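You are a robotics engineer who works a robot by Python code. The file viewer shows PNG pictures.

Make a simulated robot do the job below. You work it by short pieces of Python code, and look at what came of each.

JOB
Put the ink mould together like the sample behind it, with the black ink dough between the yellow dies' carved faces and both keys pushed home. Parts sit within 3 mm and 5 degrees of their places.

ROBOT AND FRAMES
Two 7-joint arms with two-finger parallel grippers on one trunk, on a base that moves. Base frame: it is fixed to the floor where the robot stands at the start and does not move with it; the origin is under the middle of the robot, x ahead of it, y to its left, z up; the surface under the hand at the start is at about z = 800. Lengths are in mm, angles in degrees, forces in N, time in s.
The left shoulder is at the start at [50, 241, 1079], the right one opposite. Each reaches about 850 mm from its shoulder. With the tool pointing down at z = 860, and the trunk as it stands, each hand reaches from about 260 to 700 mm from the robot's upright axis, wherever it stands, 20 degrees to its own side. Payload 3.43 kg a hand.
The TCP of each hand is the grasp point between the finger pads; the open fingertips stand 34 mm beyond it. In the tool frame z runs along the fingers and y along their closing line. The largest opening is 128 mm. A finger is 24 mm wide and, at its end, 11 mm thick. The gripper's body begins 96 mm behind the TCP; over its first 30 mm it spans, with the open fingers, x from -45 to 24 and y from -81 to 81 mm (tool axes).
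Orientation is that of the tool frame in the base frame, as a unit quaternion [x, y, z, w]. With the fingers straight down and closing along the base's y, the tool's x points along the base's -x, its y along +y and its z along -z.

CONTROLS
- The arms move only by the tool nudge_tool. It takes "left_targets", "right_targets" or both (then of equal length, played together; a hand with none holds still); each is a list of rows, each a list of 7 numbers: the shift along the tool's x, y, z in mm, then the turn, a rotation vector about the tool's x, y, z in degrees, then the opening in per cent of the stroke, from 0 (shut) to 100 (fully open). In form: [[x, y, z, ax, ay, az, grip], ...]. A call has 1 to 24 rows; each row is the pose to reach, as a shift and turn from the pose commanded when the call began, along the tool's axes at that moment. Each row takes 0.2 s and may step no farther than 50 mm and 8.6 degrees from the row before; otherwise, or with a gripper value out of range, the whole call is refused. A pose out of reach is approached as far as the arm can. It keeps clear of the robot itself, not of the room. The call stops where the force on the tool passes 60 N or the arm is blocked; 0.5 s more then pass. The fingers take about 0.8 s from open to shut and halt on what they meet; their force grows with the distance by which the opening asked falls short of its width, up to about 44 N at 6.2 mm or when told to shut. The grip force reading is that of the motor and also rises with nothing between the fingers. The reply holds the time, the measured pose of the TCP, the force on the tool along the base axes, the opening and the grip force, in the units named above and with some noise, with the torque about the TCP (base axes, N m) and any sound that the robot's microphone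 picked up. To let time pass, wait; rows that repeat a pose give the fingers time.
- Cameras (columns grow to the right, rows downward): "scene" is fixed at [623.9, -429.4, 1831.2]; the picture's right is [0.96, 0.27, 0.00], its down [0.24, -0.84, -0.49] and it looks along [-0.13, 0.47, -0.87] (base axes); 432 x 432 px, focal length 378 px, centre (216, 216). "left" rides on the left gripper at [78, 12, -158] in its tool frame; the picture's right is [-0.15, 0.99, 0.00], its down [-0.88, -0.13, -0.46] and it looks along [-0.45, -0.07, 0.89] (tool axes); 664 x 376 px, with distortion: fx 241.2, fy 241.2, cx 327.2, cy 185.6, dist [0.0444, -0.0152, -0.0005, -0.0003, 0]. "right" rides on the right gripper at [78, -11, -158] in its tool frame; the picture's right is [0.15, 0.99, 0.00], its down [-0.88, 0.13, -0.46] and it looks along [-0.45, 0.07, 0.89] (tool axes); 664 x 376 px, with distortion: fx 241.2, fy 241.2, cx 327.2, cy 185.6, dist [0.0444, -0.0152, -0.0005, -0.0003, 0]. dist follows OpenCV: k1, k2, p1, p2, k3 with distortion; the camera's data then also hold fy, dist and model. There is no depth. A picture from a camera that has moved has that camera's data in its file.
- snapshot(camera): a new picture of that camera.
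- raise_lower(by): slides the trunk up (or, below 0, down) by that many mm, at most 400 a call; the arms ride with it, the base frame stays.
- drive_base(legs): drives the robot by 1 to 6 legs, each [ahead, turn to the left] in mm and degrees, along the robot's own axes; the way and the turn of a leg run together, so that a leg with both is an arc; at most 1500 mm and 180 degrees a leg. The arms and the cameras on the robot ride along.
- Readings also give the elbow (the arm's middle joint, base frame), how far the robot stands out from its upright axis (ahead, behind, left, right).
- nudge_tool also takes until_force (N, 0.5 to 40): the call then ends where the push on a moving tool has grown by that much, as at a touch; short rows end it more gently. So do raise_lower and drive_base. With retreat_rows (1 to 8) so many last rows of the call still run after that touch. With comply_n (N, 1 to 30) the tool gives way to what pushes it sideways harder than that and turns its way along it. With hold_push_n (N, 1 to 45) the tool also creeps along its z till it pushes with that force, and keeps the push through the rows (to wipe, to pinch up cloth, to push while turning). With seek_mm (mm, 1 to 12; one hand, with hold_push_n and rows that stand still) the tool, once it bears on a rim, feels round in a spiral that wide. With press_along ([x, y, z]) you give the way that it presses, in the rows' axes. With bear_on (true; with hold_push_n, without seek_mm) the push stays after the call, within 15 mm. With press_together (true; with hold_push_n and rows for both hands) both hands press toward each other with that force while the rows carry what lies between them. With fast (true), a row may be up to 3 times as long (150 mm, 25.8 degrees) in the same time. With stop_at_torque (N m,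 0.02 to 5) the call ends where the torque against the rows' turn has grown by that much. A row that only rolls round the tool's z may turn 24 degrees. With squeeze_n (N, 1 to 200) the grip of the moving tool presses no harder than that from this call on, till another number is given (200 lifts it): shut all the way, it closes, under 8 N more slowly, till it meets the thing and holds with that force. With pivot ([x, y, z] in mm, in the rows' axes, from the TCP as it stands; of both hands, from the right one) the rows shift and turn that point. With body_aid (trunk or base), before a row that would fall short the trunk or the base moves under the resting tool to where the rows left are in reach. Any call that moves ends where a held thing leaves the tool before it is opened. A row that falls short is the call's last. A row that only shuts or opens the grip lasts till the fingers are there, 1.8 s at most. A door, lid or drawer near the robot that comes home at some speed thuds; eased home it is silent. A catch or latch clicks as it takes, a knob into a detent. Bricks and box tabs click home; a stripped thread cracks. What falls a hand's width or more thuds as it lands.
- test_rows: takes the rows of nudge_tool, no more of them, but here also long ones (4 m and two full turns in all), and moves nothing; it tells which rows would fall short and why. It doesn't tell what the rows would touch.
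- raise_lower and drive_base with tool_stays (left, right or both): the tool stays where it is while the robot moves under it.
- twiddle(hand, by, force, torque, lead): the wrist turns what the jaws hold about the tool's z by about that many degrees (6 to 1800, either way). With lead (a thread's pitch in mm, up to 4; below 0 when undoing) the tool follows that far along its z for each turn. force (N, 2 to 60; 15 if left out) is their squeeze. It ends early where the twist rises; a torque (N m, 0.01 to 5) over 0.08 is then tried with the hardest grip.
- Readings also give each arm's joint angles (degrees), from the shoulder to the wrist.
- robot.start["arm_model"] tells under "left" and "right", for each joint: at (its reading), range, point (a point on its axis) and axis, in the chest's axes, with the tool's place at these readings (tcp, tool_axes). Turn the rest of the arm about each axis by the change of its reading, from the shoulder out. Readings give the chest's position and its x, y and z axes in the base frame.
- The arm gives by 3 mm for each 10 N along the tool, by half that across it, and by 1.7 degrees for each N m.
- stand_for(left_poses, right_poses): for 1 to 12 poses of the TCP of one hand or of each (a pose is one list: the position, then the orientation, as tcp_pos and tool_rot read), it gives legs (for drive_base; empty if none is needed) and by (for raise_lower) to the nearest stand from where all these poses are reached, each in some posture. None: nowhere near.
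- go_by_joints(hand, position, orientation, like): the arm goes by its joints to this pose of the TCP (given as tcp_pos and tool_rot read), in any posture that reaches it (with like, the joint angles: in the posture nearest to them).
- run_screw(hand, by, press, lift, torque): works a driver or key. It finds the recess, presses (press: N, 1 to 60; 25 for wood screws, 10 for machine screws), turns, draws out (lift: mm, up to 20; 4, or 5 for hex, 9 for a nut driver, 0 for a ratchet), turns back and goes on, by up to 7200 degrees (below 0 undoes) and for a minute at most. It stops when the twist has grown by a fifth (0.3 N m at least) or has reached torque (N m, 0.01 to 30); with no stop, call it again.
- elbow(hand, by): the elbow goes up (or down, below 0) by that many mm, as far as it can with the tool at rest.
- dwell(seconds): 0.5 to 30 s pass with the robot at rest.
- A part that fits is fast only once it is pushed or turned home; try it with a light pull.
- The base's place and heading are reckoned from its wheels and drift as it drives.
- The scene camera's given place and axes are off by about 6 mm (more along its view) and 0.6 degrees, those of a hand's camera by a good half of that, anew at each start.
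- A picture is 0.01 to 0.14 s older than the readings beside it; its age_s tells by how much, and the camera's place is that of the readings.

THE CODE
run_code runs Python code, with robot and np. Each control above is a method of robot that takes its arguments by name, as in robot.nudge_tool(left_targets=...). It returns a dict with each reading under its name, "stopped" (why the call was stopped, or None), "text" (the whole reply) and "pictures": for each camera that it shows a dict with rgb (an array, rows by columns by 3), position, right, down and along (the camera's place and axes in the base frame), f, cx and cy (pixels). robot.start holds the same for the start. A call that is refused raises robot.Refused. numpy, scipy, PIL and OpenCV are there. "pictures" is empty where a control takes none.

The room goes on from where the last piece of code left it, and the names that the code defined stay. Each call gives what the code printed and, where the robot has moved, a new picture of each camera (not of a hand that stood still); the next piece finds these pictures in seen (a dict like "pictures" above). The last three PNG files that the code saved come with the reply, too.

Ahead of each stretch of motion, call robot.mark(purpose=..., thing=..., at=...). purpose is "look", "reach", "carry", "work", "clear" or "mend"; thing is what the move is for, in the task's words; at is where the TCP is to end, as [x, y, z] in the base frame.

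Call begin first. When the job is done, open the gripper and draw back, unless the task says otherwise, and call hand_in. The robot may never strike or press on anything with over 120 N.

Request:
begin()

```text
The code runs in /workdir/runs/start0.
time: 0.0
left_tcp_pos: [381.9, 439.4, 1051.5]
left_tool_rot: [-0.001, 1.0, 0.0, -0.001]
left_wrist_force: [0.5, -0.5, 0.7]
left_moment: [0.01, -0.01, -0.01]
left_grip_width: 128.0
left_grip_force: 0.3
left_joint angles: [-8.8, 119.9, 22.5, 95.7, 120.9, -97.9, 16.2]
left_elbow: [92.3, 504.3, 1236.3]
right_tcp_pos: [371.6, 27.2, 1115.1]
right_tool_rot: [0.0, 1.0, 0.001, 0.0]
right_wrist_force: [0.1, -0.7, 0.5]
right_moment: [0.03, -0.01, 0.01]
right_grip_width: 127.9
right_grip_force: 0.1
right_joint angles: [114.8, 2.9, -68.8, 78.0, -68.1, 115.2, -95.2]
right_elbow: [329.6, -238.4, 1217.2]
trunk travel left (down, up): [-250.0, 151.0]
robot x, y, heading: [2.3, 1.2, 0.2]
stands out: [427.0, 280.0, 575.0, 304.0]
chest position: [0.3, -0.2, 1079.0]
chest axes: [[1.0, 0.0, 0.0], [0.0, 1.0, 0.0], [0.0, 0.0, 1.0]]
at 0 s; pictures: scene, right, left
```

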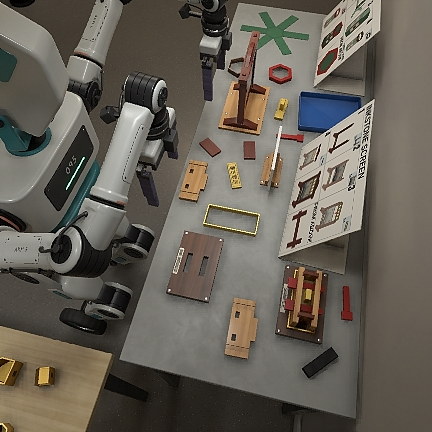

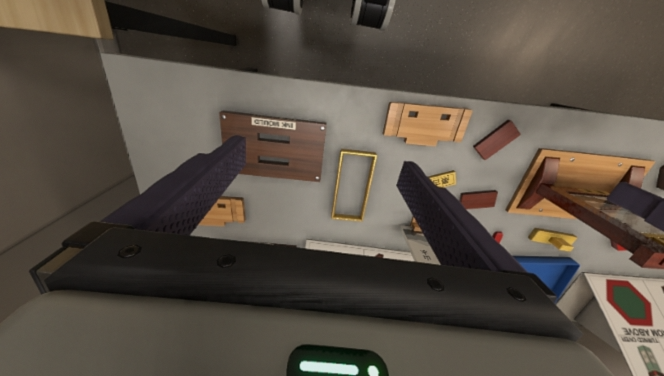

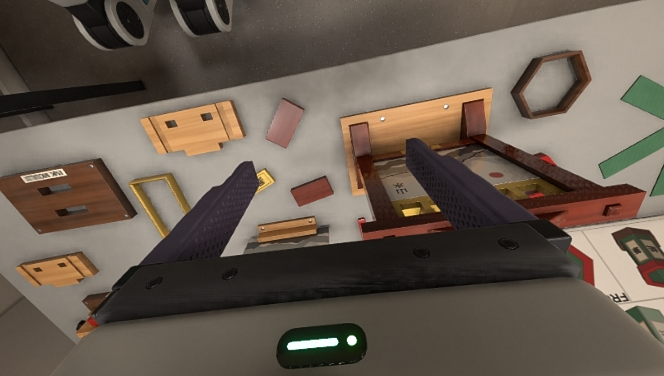

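```python
import numpy as np, cv2
from PIL import Image
print(robot.start.keys())
P=robot.start['pictures']
for k,v in P.items():
    print(k,{a:(b if a!='rgb' else b.shape) for a,b in v.items()})
def save(img,name,box=None,s=3):
    if box: img=img[box[1]:box[3],box[0]:box[2]]
    im=cv2.resize(img,None,fx=s,fy=s,interpolation=cv2.INTER_CUBIC)
    Image.fromarray(im).save(name)
sc=P['scene']['rgb']
save(sc,'a.png',(150,190,380,400),5)
save(sc,'b.png',(170,70,380,250),5)
save(P['right']['rgb'],'c.png',(180,80,664,300),3)
print(robot.start['arm_model'])
```

```text
dict_keys(['stopped', 'text', 'time', 'left_tcp_pos', 'left_tool_rot', 'left_wrist_force', 'left_moment', 'left_grip_width', 'left_grip_force', 'left_joint angles', 'left_elbow', 'right_tcp_pos', 'right_tool_rot', 'right_wrist_force', 'right_moment', 'right_grip_width', 'right_grip_force', 'right_joint angles', 'right_elbow', 'trunk travel left (down, up)', 'robot x, y, heading', 'stands out', 'chest position', 'chest axes', 'pictures', 'arm_model'])
scene {'position': array([ 623.9, -429.4, 1831.2]), 'right': array([0.9619, 0.2735, 0.    ]), 'down': array([ 0.2386, -0.8392, -0.4886]), 'along': array([-0.1336,  0.47  , -0.8725]), 'f': 378.2, 'cx': 216.0, 'cy': 216.0, 'age_s': 0.027, 'rgb': (432, 432, 3)}
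right {'position': array([ 294.1,   15.6, 1273.4]), 'right': array([-0.1466,  0.9892,  0.0014]), 'down': array([0.8802, 0.1298, 0.4564]), 'along': array([ 0.4513,  0.0681, -0.8897]), 'f': 241.2, 'cx': 327.2, 'cy': 185.6, 'fy': 241.2, 'dist': array([ 0.0444, -0.0152, -0.0005, -0.0003,  0.    ]), 'model': 'radial', 'age_s': 0.04, 'rgb': (376, 664, 3)}
left {'position': array([ 303.6,  452. , 1209.7]), 'right': array([0.1454, 0.9894, 0.0013]), 'down': array([ 0.8813, -0.1302,  0.4542]), 'along': array([ 0.4496, -0.065 , -0.8909]), 'f': 241.2, 'cx': 327.2, 'cy': 185.6, 'fy': 241.2, 'dist': array([ 0.0444, -0.0152, -0.0005, -0.0003,  0.    ]), 'model': 'radial', 'age_s': 0.047, 'rgb': (376, 664, 3)}
{'left': {'at': [-8.75, 119.91, 22.53, 95.67, 120.91, -97.92, 16.21], 'range': [[-66.0, 170.0], [-23.0, 147.0], [-147.0, 147.0], [2.0, 144.0], [-164.0, 164.0], [-115.0, 115.0], [-172.0, 172.0]], 'point': [[50.0, 176.8, 0.0], [50.0, 241.2, 0.0], [57.1, 321.8, 45.8], [92.8, 506.0, 156.5], [187.5, 496.4, 180.0], [381.6, 440.2, 208.1], [381.6, 440.2, 153.1]], 'axis': [[0.0, -1.0, 0.0], [0.9884, 0.0, -0.1521], [-0.0759, -0.8668, -0.4928], [0.2568, 0.4606, -0.8496], [-0.9513, 0.2757, -0.1381], [-0.2784, -0.9605, -0.0002], [-0.0004, -0.0001, 1.0]], 'slides': [False, False, False, False, False, False, False], 'tcp': [381.7, 440.2, -27.9], 'tool_axes': [[-1.0, -0.0009, -0.0004], [-0.0009, 1.0, 0.0001], [0.0004, 0.0001, -1.0]]}, 'right': {'at': [114.84, 2.88, -68.85, 78.0, -68.05, 115.16, -95.16], 'range': [[-66.0, 170.0], [-23.0, 147.0], [-147.0, 147.0], [2.0, 144.0], [-164.0, 164.0], [-115.0, 115.0], [-172.0, 172.0]], 'point': [[50.0, -176.7, 0.0], [50.0, -241.1, 0.0], [134.3, -245.8, 39.0], [328.8, -238.1, 137.0], [354.8, -156.5, 184.7], [371.5, 27.3, 271.8], [371.5, 27.3, 216.8]], 'axis':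 [[0.0, -1.0, 0.0], [0.4201, 0.0, -0.9075], [0.9063, -0.0502, 0.4196], [-0.4083, -0.3604, 0.8387], [0.0818, 0.9007, 0.4268], [-0.9959, 0.0905, -0.0002], [0.0004, 0.0018, -1.0]], 'slides': [False, False, False, False, False, False, False], 'tcp': [371.6, 27.7, 35.8], 'tool_axes': [[-1.0, 0.0005, -0.0004], [0.0005, 1.0, 0.0018], [0.0004, 0.0018, -1.0]]}}
at 0 s; pictures: a.png, b.png, c.png
```

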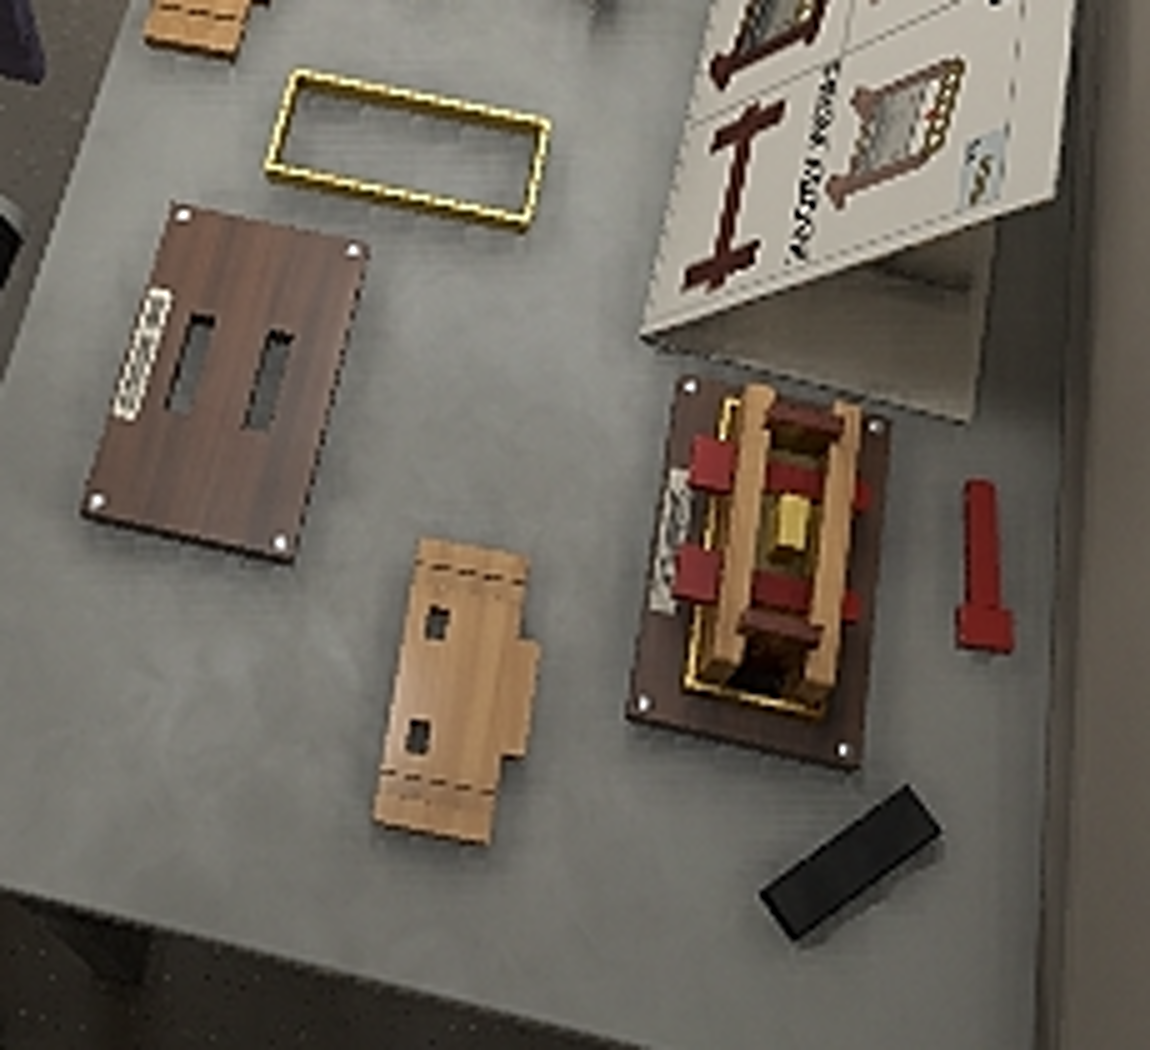

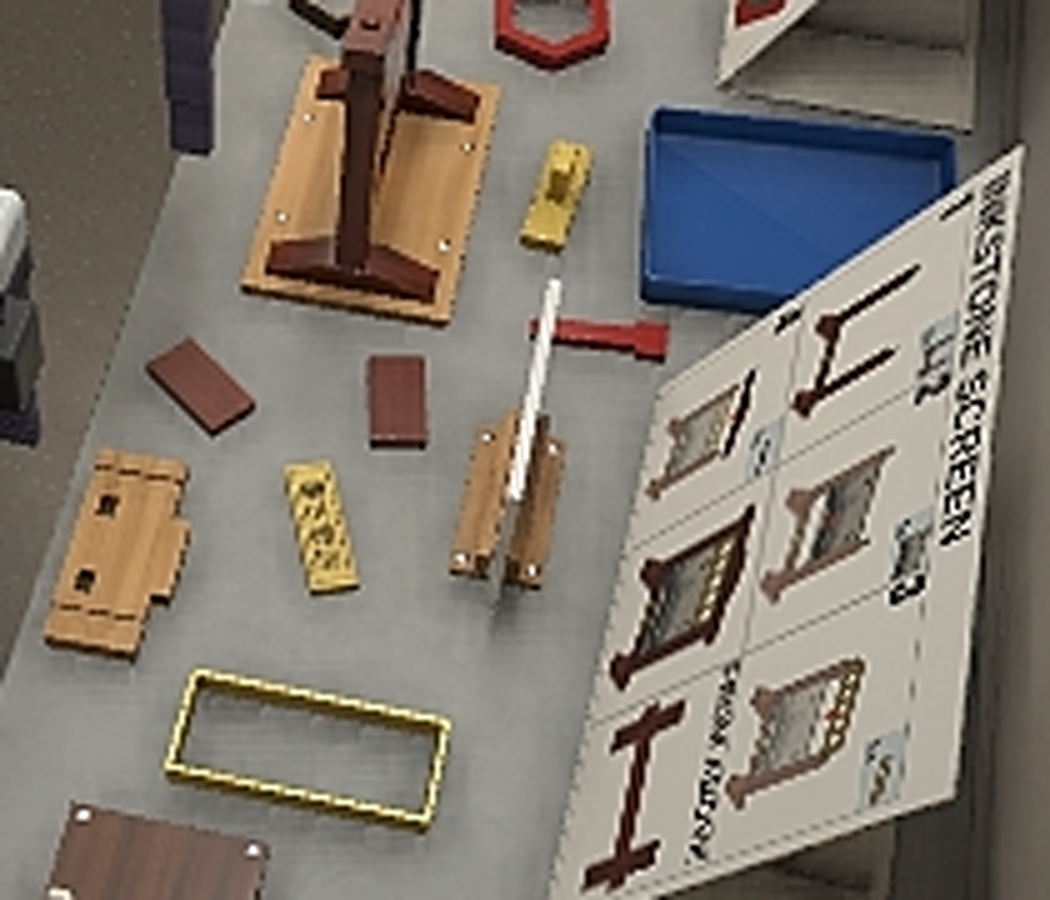

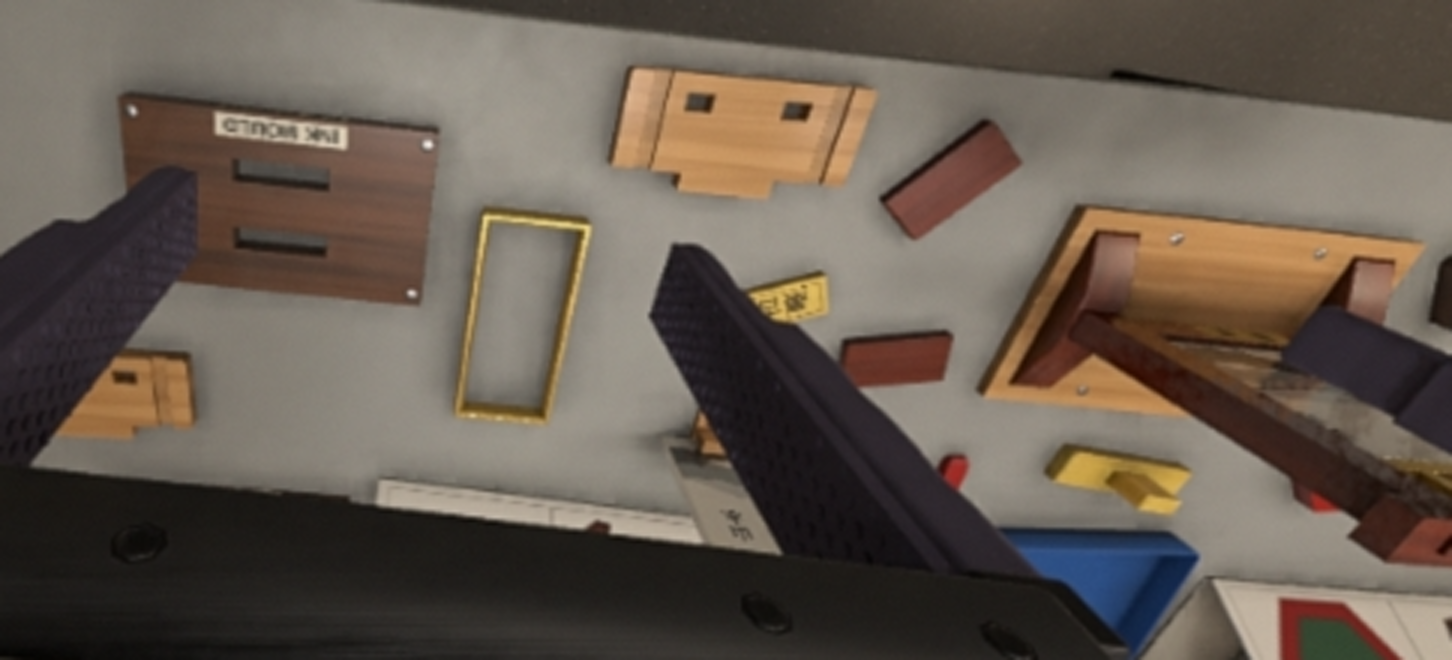

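```python
def avg(cam,n=6):
    ims=[];p=None
    for i in range(n):
        p=robot.snapshot(camera=cam)['pictures'][cam]
        ims.append(p['rgb'].astype(np.float32))
    q=dict(p); q['rgb']=np.clip(np.mean(ims,0),0,255).astype(np.uint8); q['f32']=np.mean(ims,0)
    return q
def proj(c,X):
    X=np.asarray(X,float)
    d=X-c['position']
    x=d@c['right']/(d@c['along']); y=d@c['down']/(d@c['along'])
    if 'dist' in c:
        k1,k2,p1,p2,k3=c['dist']; r2=x*x+y*y; k=1+k1*r2+k2*r2*r2+k3*r2**3
        x,y=x*k+2*p1*x*y+p2*(r2+2*x*x), y*k+p1*(r2+2*y*y)+2*p2*x*y
    return np.stack([c['f']*x+c['cx'],c.get('fy',c['f'])*y+c['cy']],-1)
def ray(c,uv):
    uv=np.asarray(uv,float)
    x=(uv[...,0]-c['cx'])/c['f']; y=(uv[...,1]-c['cy'])/c.get('fy',c['f'])
    if 'dist' in c:
        k1,k2,p1,p2,k3=c['dist']; x0,y0=x.copy(),y.copy()
        for i in range(20):
            r2=x*x+y*y; k=1+k1*r2+k2*r2*r2+k3*r2**3
            x,y=(x0-2*p1*x*y-p2*(r2+2*x*x))/k,(y0-p1*(r2+2*y*y)-2*p2*x*y)/k
    d=x[...,None]*c['right']+y[...,None]*c['down']+c['along']
    return d/np.linalg.norm(d,axis=-1,keepdims=True)
def hit(c,uv,z):
    d=ray(c,uv); t=(z-c['position'][2])/d[...,2]
    return c['position']+d*t[...,None]
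def ortho(c,x0,x1,y0,y1,z,s=2,grid=50,name=None):
    # picture up = +x, picture left = +y
    xs=np.arange(x1,x0,-1/s); ys=np.arange(y1,y0,-1/s)
    X,Y=np.meshgrid(xs,ys,indexing='ij')
    uv=proj(c,np.stack([X,Y,np.full_like(X,z)],-1)).astype(np.float32)
    im=cv2.remap(c['rgb'],uv[...,0],uv[...,1],cv2.INTER_CUBIC)
    if grid:
        ov=im.copy()
        for x in range(int(np.ceil(x0/grid))*grid,int(x1),grid):
            r=int(round((x1-x)*s)); cv2.line(ov,(0,r),(im.shape[1],r),(0,255,255),1); cv2.putText(im,str(x),(2,r-2),0,0.4,(255,255,0),1); cv2.putText(ov,str(x),(2,r-2),0,0.4,(255,255,0),1)
        for y in range(int(np.ceil(y0/grid))*grid,int(y1),grid):
            r=int(round((y1-y)*s)); cv2.line(ov,(r,0),(r,im.shape[0]),(0,255,255),1); cv2.putText(im,str(y),(r+2,12),0,0.4,(255,255,0),1); cv2.putText(ov,str(y),(r+2,12),0,0.4,(255,255,0),1)
        im=cv2.addWeighted(im,0.75,ov,0.25,0)
    if name: Image.fromarray(im).save(name)
    return im
S0=avg('scene',10); R0=avg('right'); L0=avg('left')
ortho(S0,280,950,-450,650,800,1.5,name='a.png')
ortho(R0,280,950,-450,650,800,1.5,name='b.png')
ortho(L0,280,950,-450,650,800,1.5,name='c.png')
```

```text
at 0 s; pictures: a.png, b.png, c.png
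```

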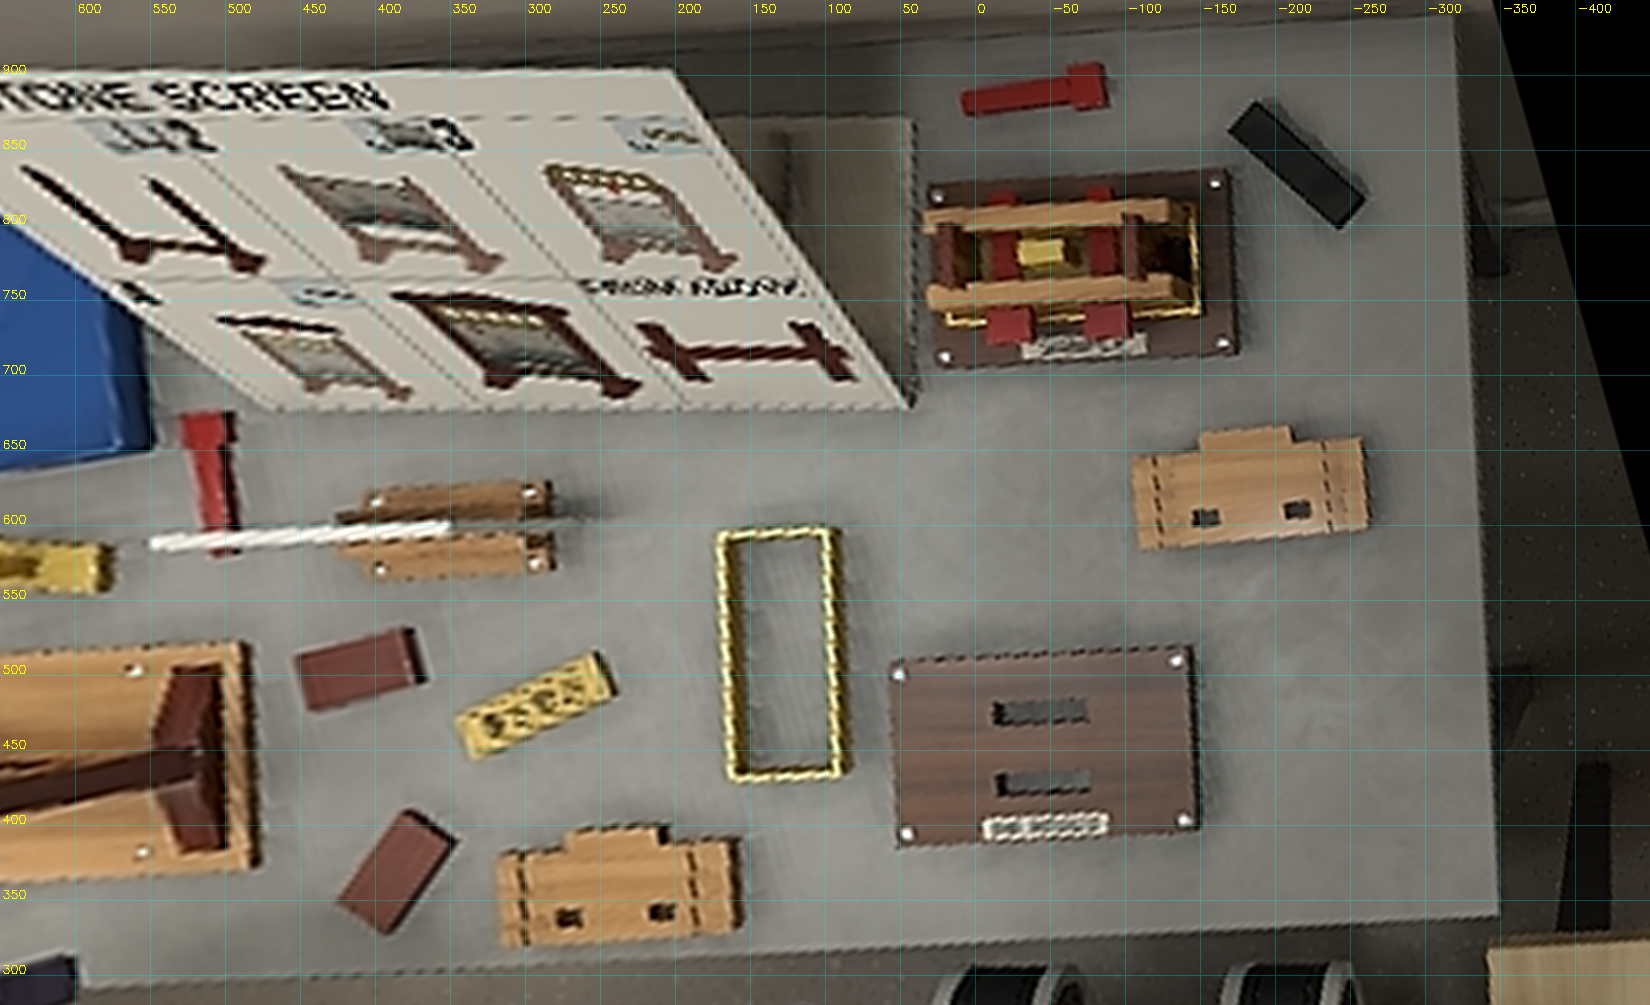

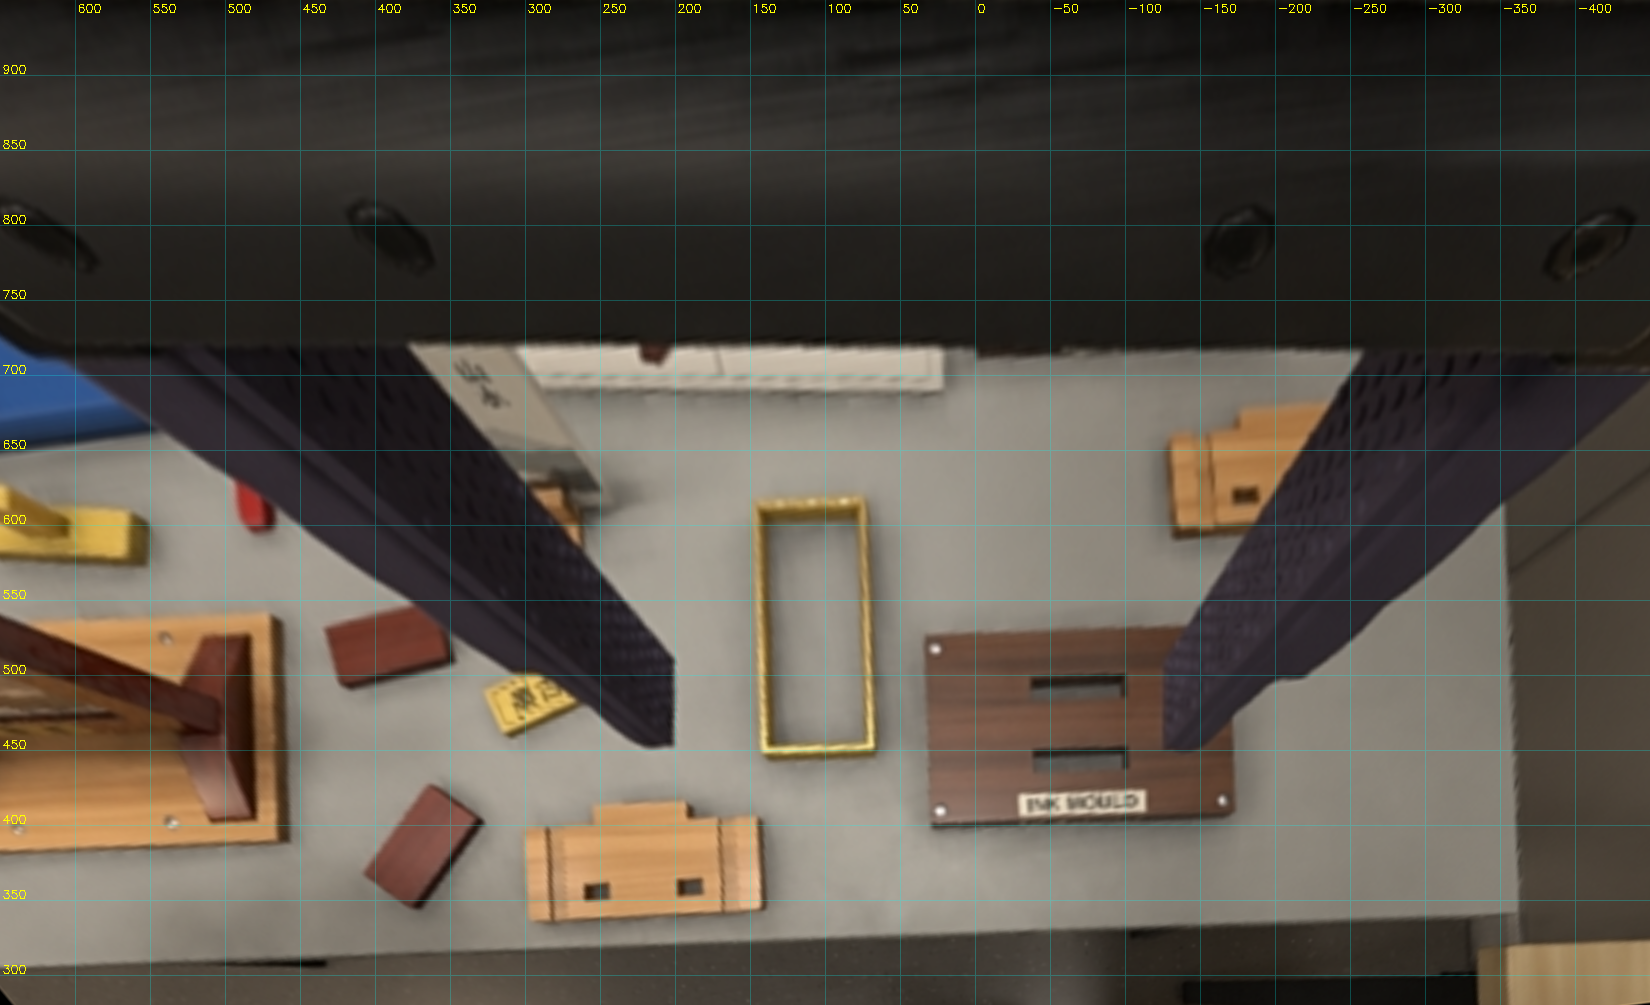

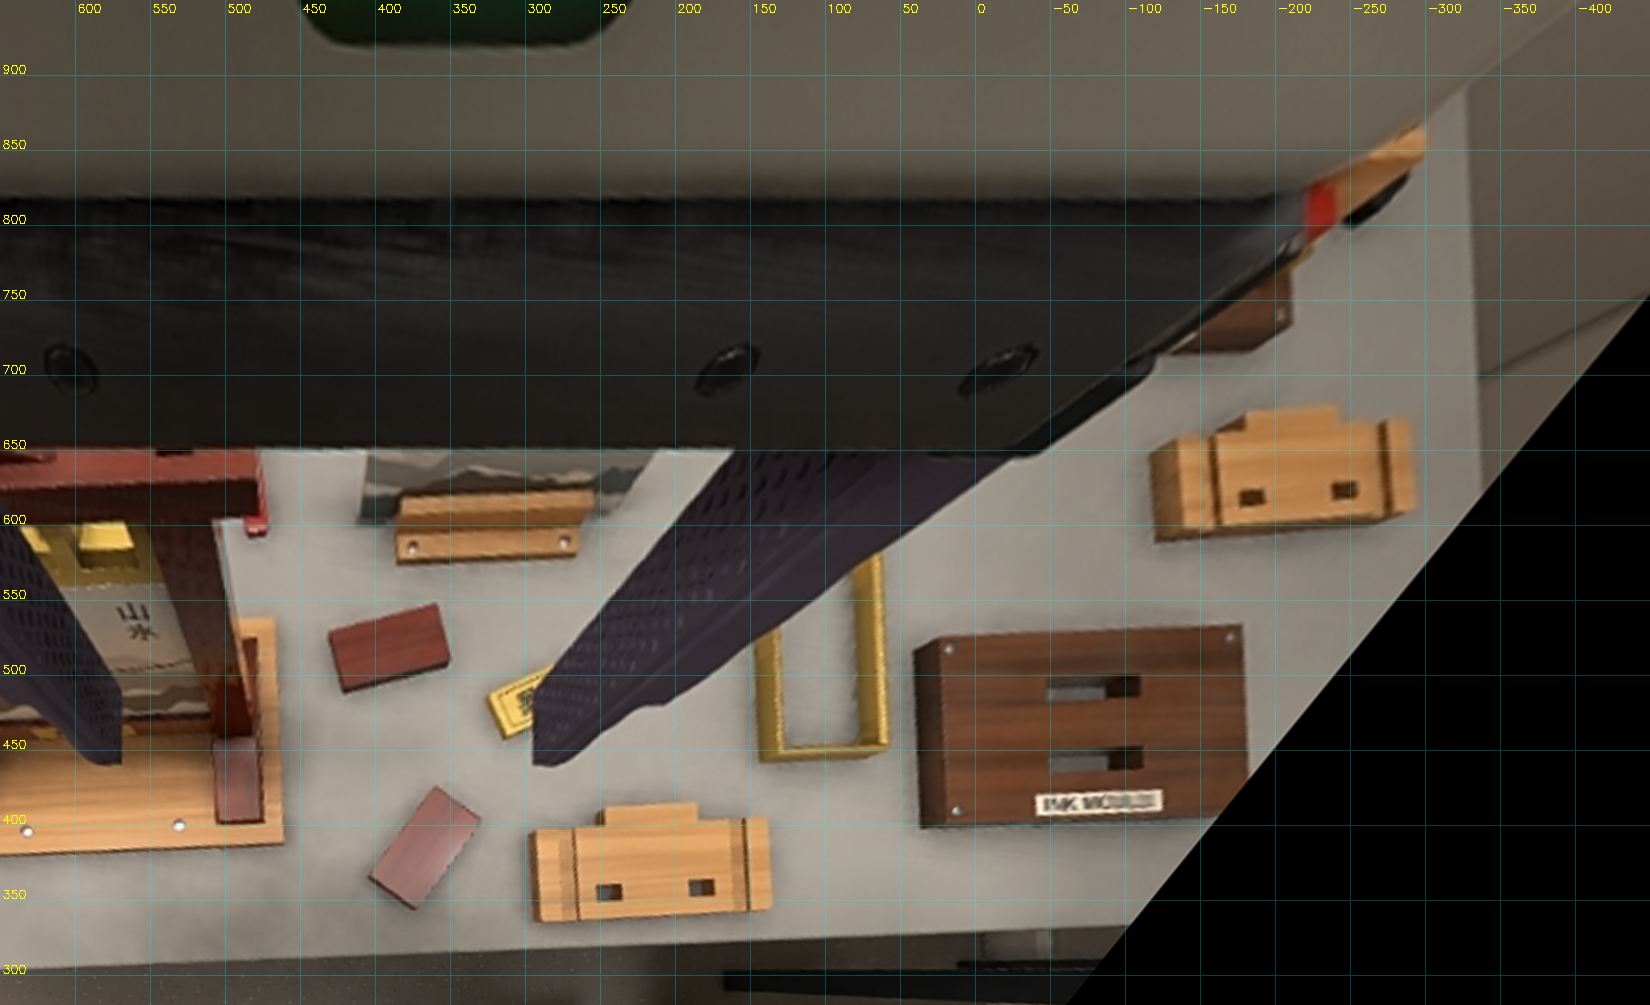

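```python
def zoom(c,box,s,name,gamma=1.0,step=10,pts=None):
    img=c['f32'] if 'f32' in c else c['rgb'].astype(np.float32)
    x0,y0,x1,y1=box
    W=int((x1-x0)*s);H=int((y1-y0)*s)
    U,V=np.meshgrid(x0+np.arange(W)/s,y0+np.arange(H)/s)
    im=cv2.remap(img,U.astype(np.float32),V.astype(np.float32),cv2.INTER_CUBIC)
    im=(np.clip(im/255,0,1)**gamma*255).astype(np.uint8).copy()
    if step:
        for x in range(int(np.ceil(x0/step))*step,int(x1),step):
            r=int(round((x-x0)*s)); cv2.line(im,(r,0),(r,8),(0,255,255),1); cv2.putText(im,str(x),(r+2,18),0,0.4,(255,255,0),1)
        for y in range(int(np.ceil(y0/step))*step,int(y1),step):
            r=int(round((y-y0)*s)); cv2.line(im,(0,r),(8,r),(0,255,255),1); cv2.putText(im,str(y),(10,r+4),0,0.4,(255,255,0),1)
    if pts is not None:
        for p in np.asarray(pts).reshape(-1,2):
            cv2.circle(im,(int(round((p[0]-x0)*s)),int(round((p[1]-y0)*s))),2,(0,255,0),-1)
    Image.fromarray(im).save(name); return im
zoom(S0,(268,255,360,345),12,'a.png',0.7)
zoom(R0,(210,90,480,230),6,'b.png',0.8)
zoom(L0,(0,90,340,335),4.5,'c.png',0.8)
```

```text
at 0 s; pictures: a.png, b.png, c.png
```

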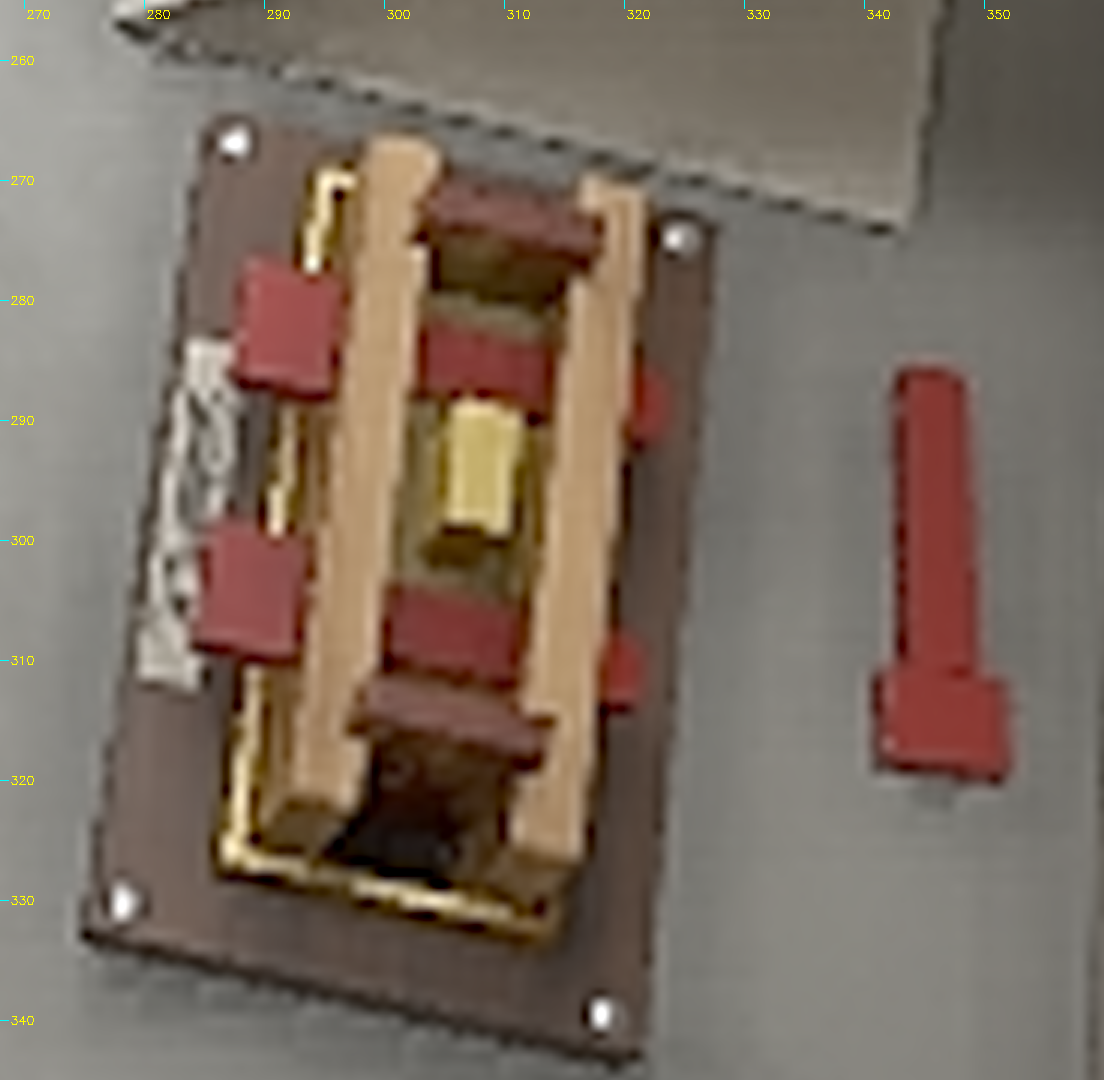

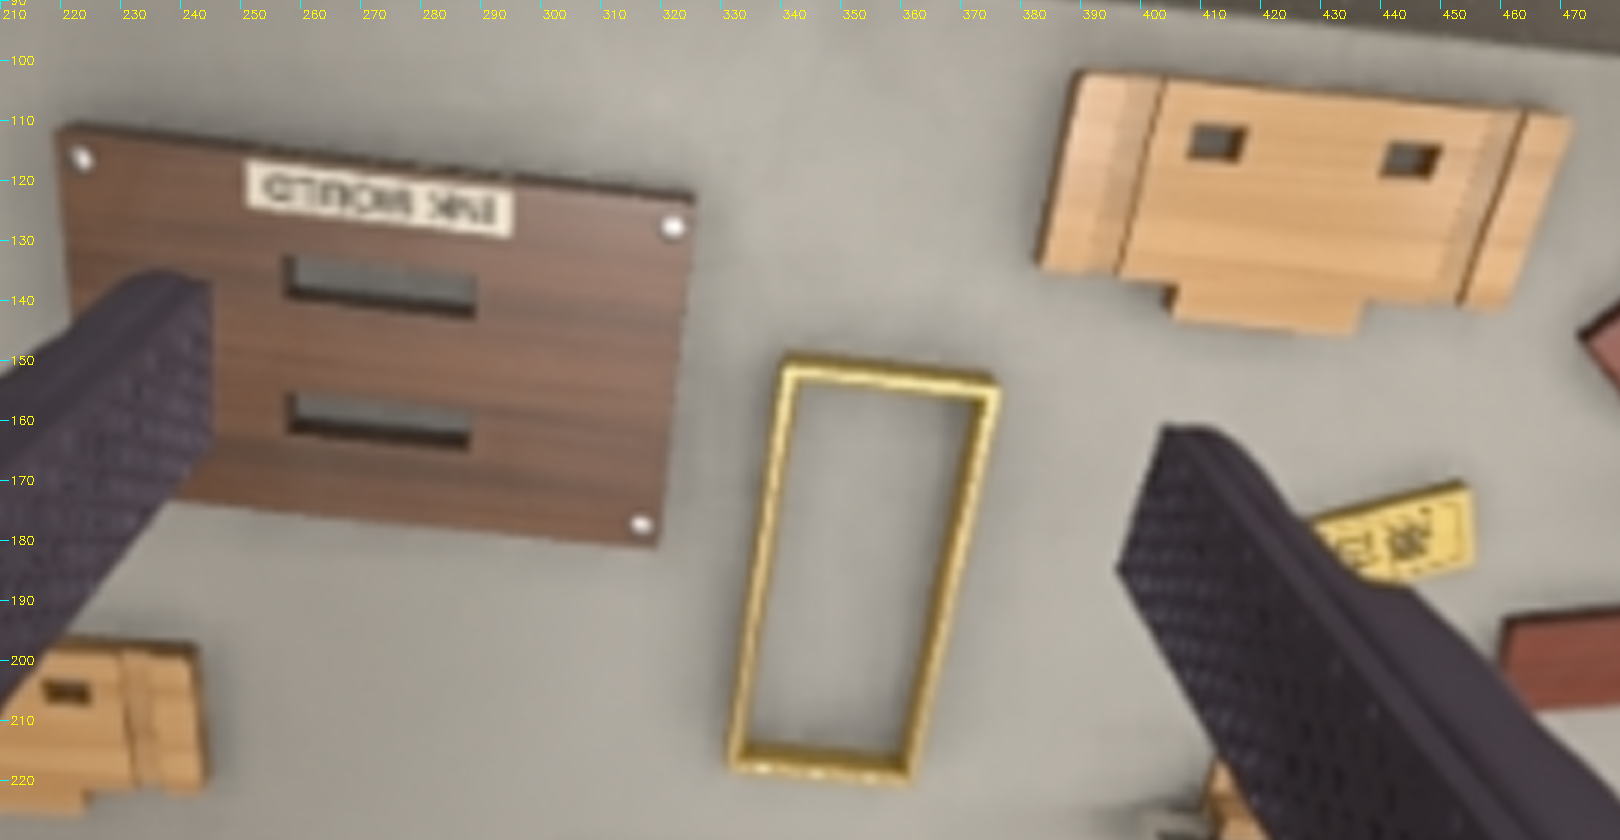

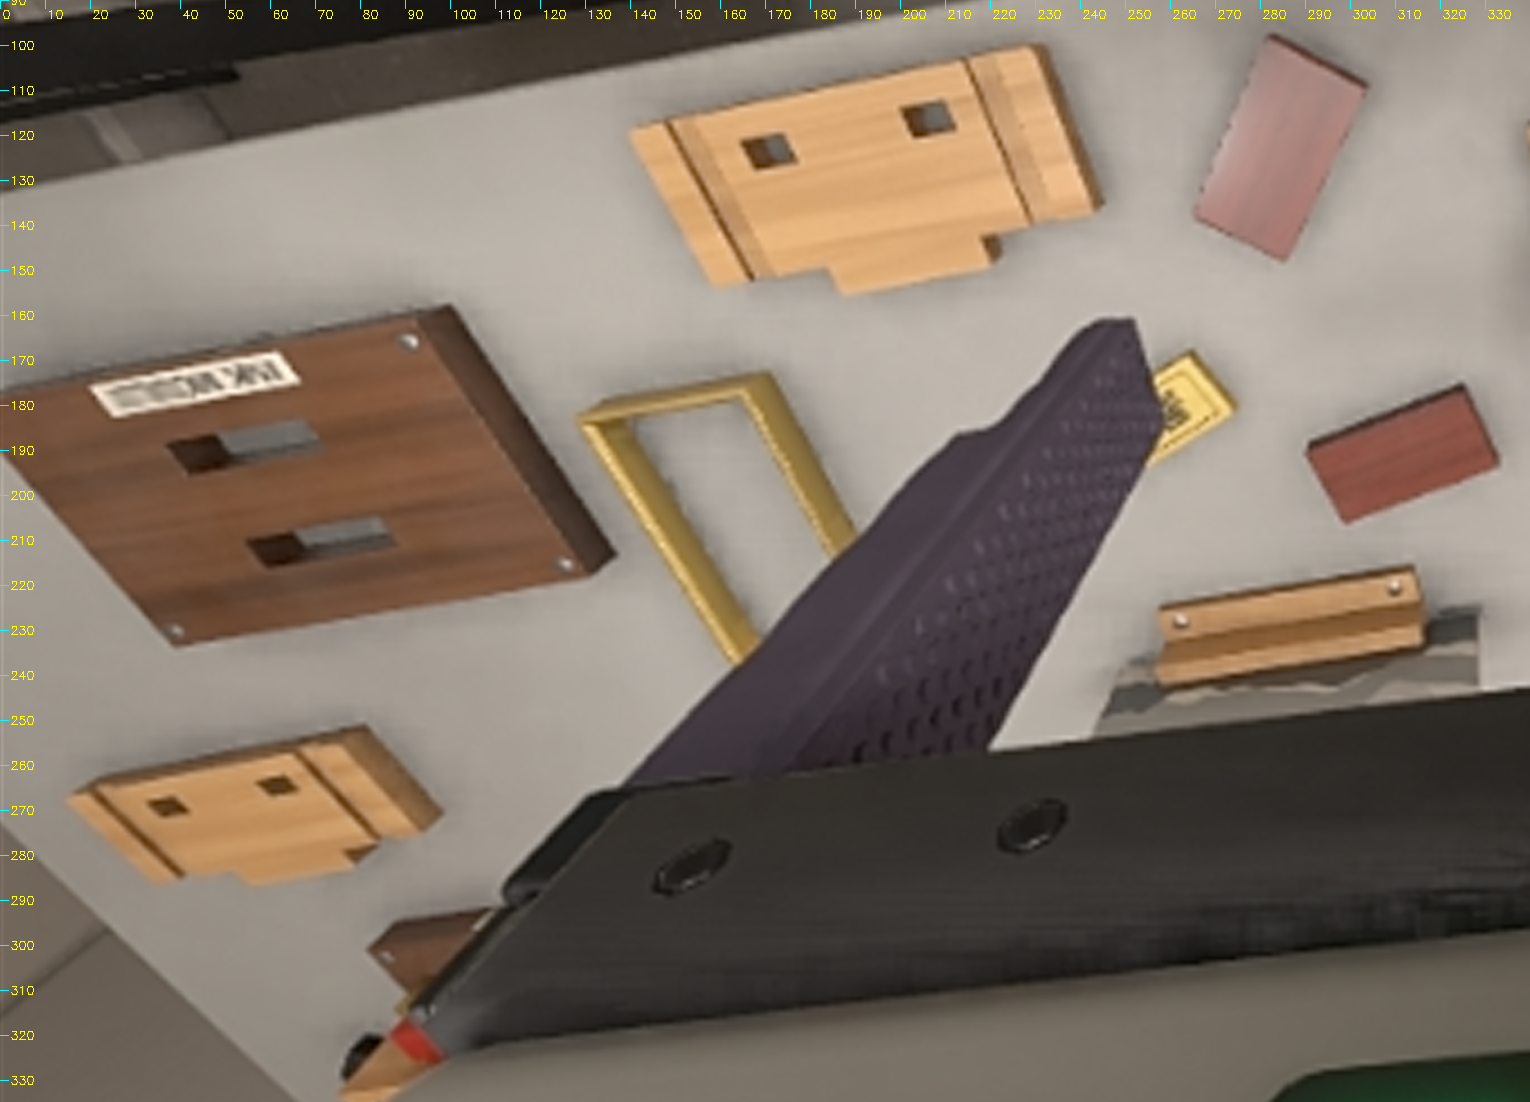

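```python
zoom(S0,(160,195,270,365),7,'a.png',0.8)
zoom(S0,(170,85,315,205),9,'b.png',0.8)
zoom(R0,(440,100,664,270),7,'c.png',0.8)
```

```text
at 0 s; pictures: a.png, b.png, c.png
```

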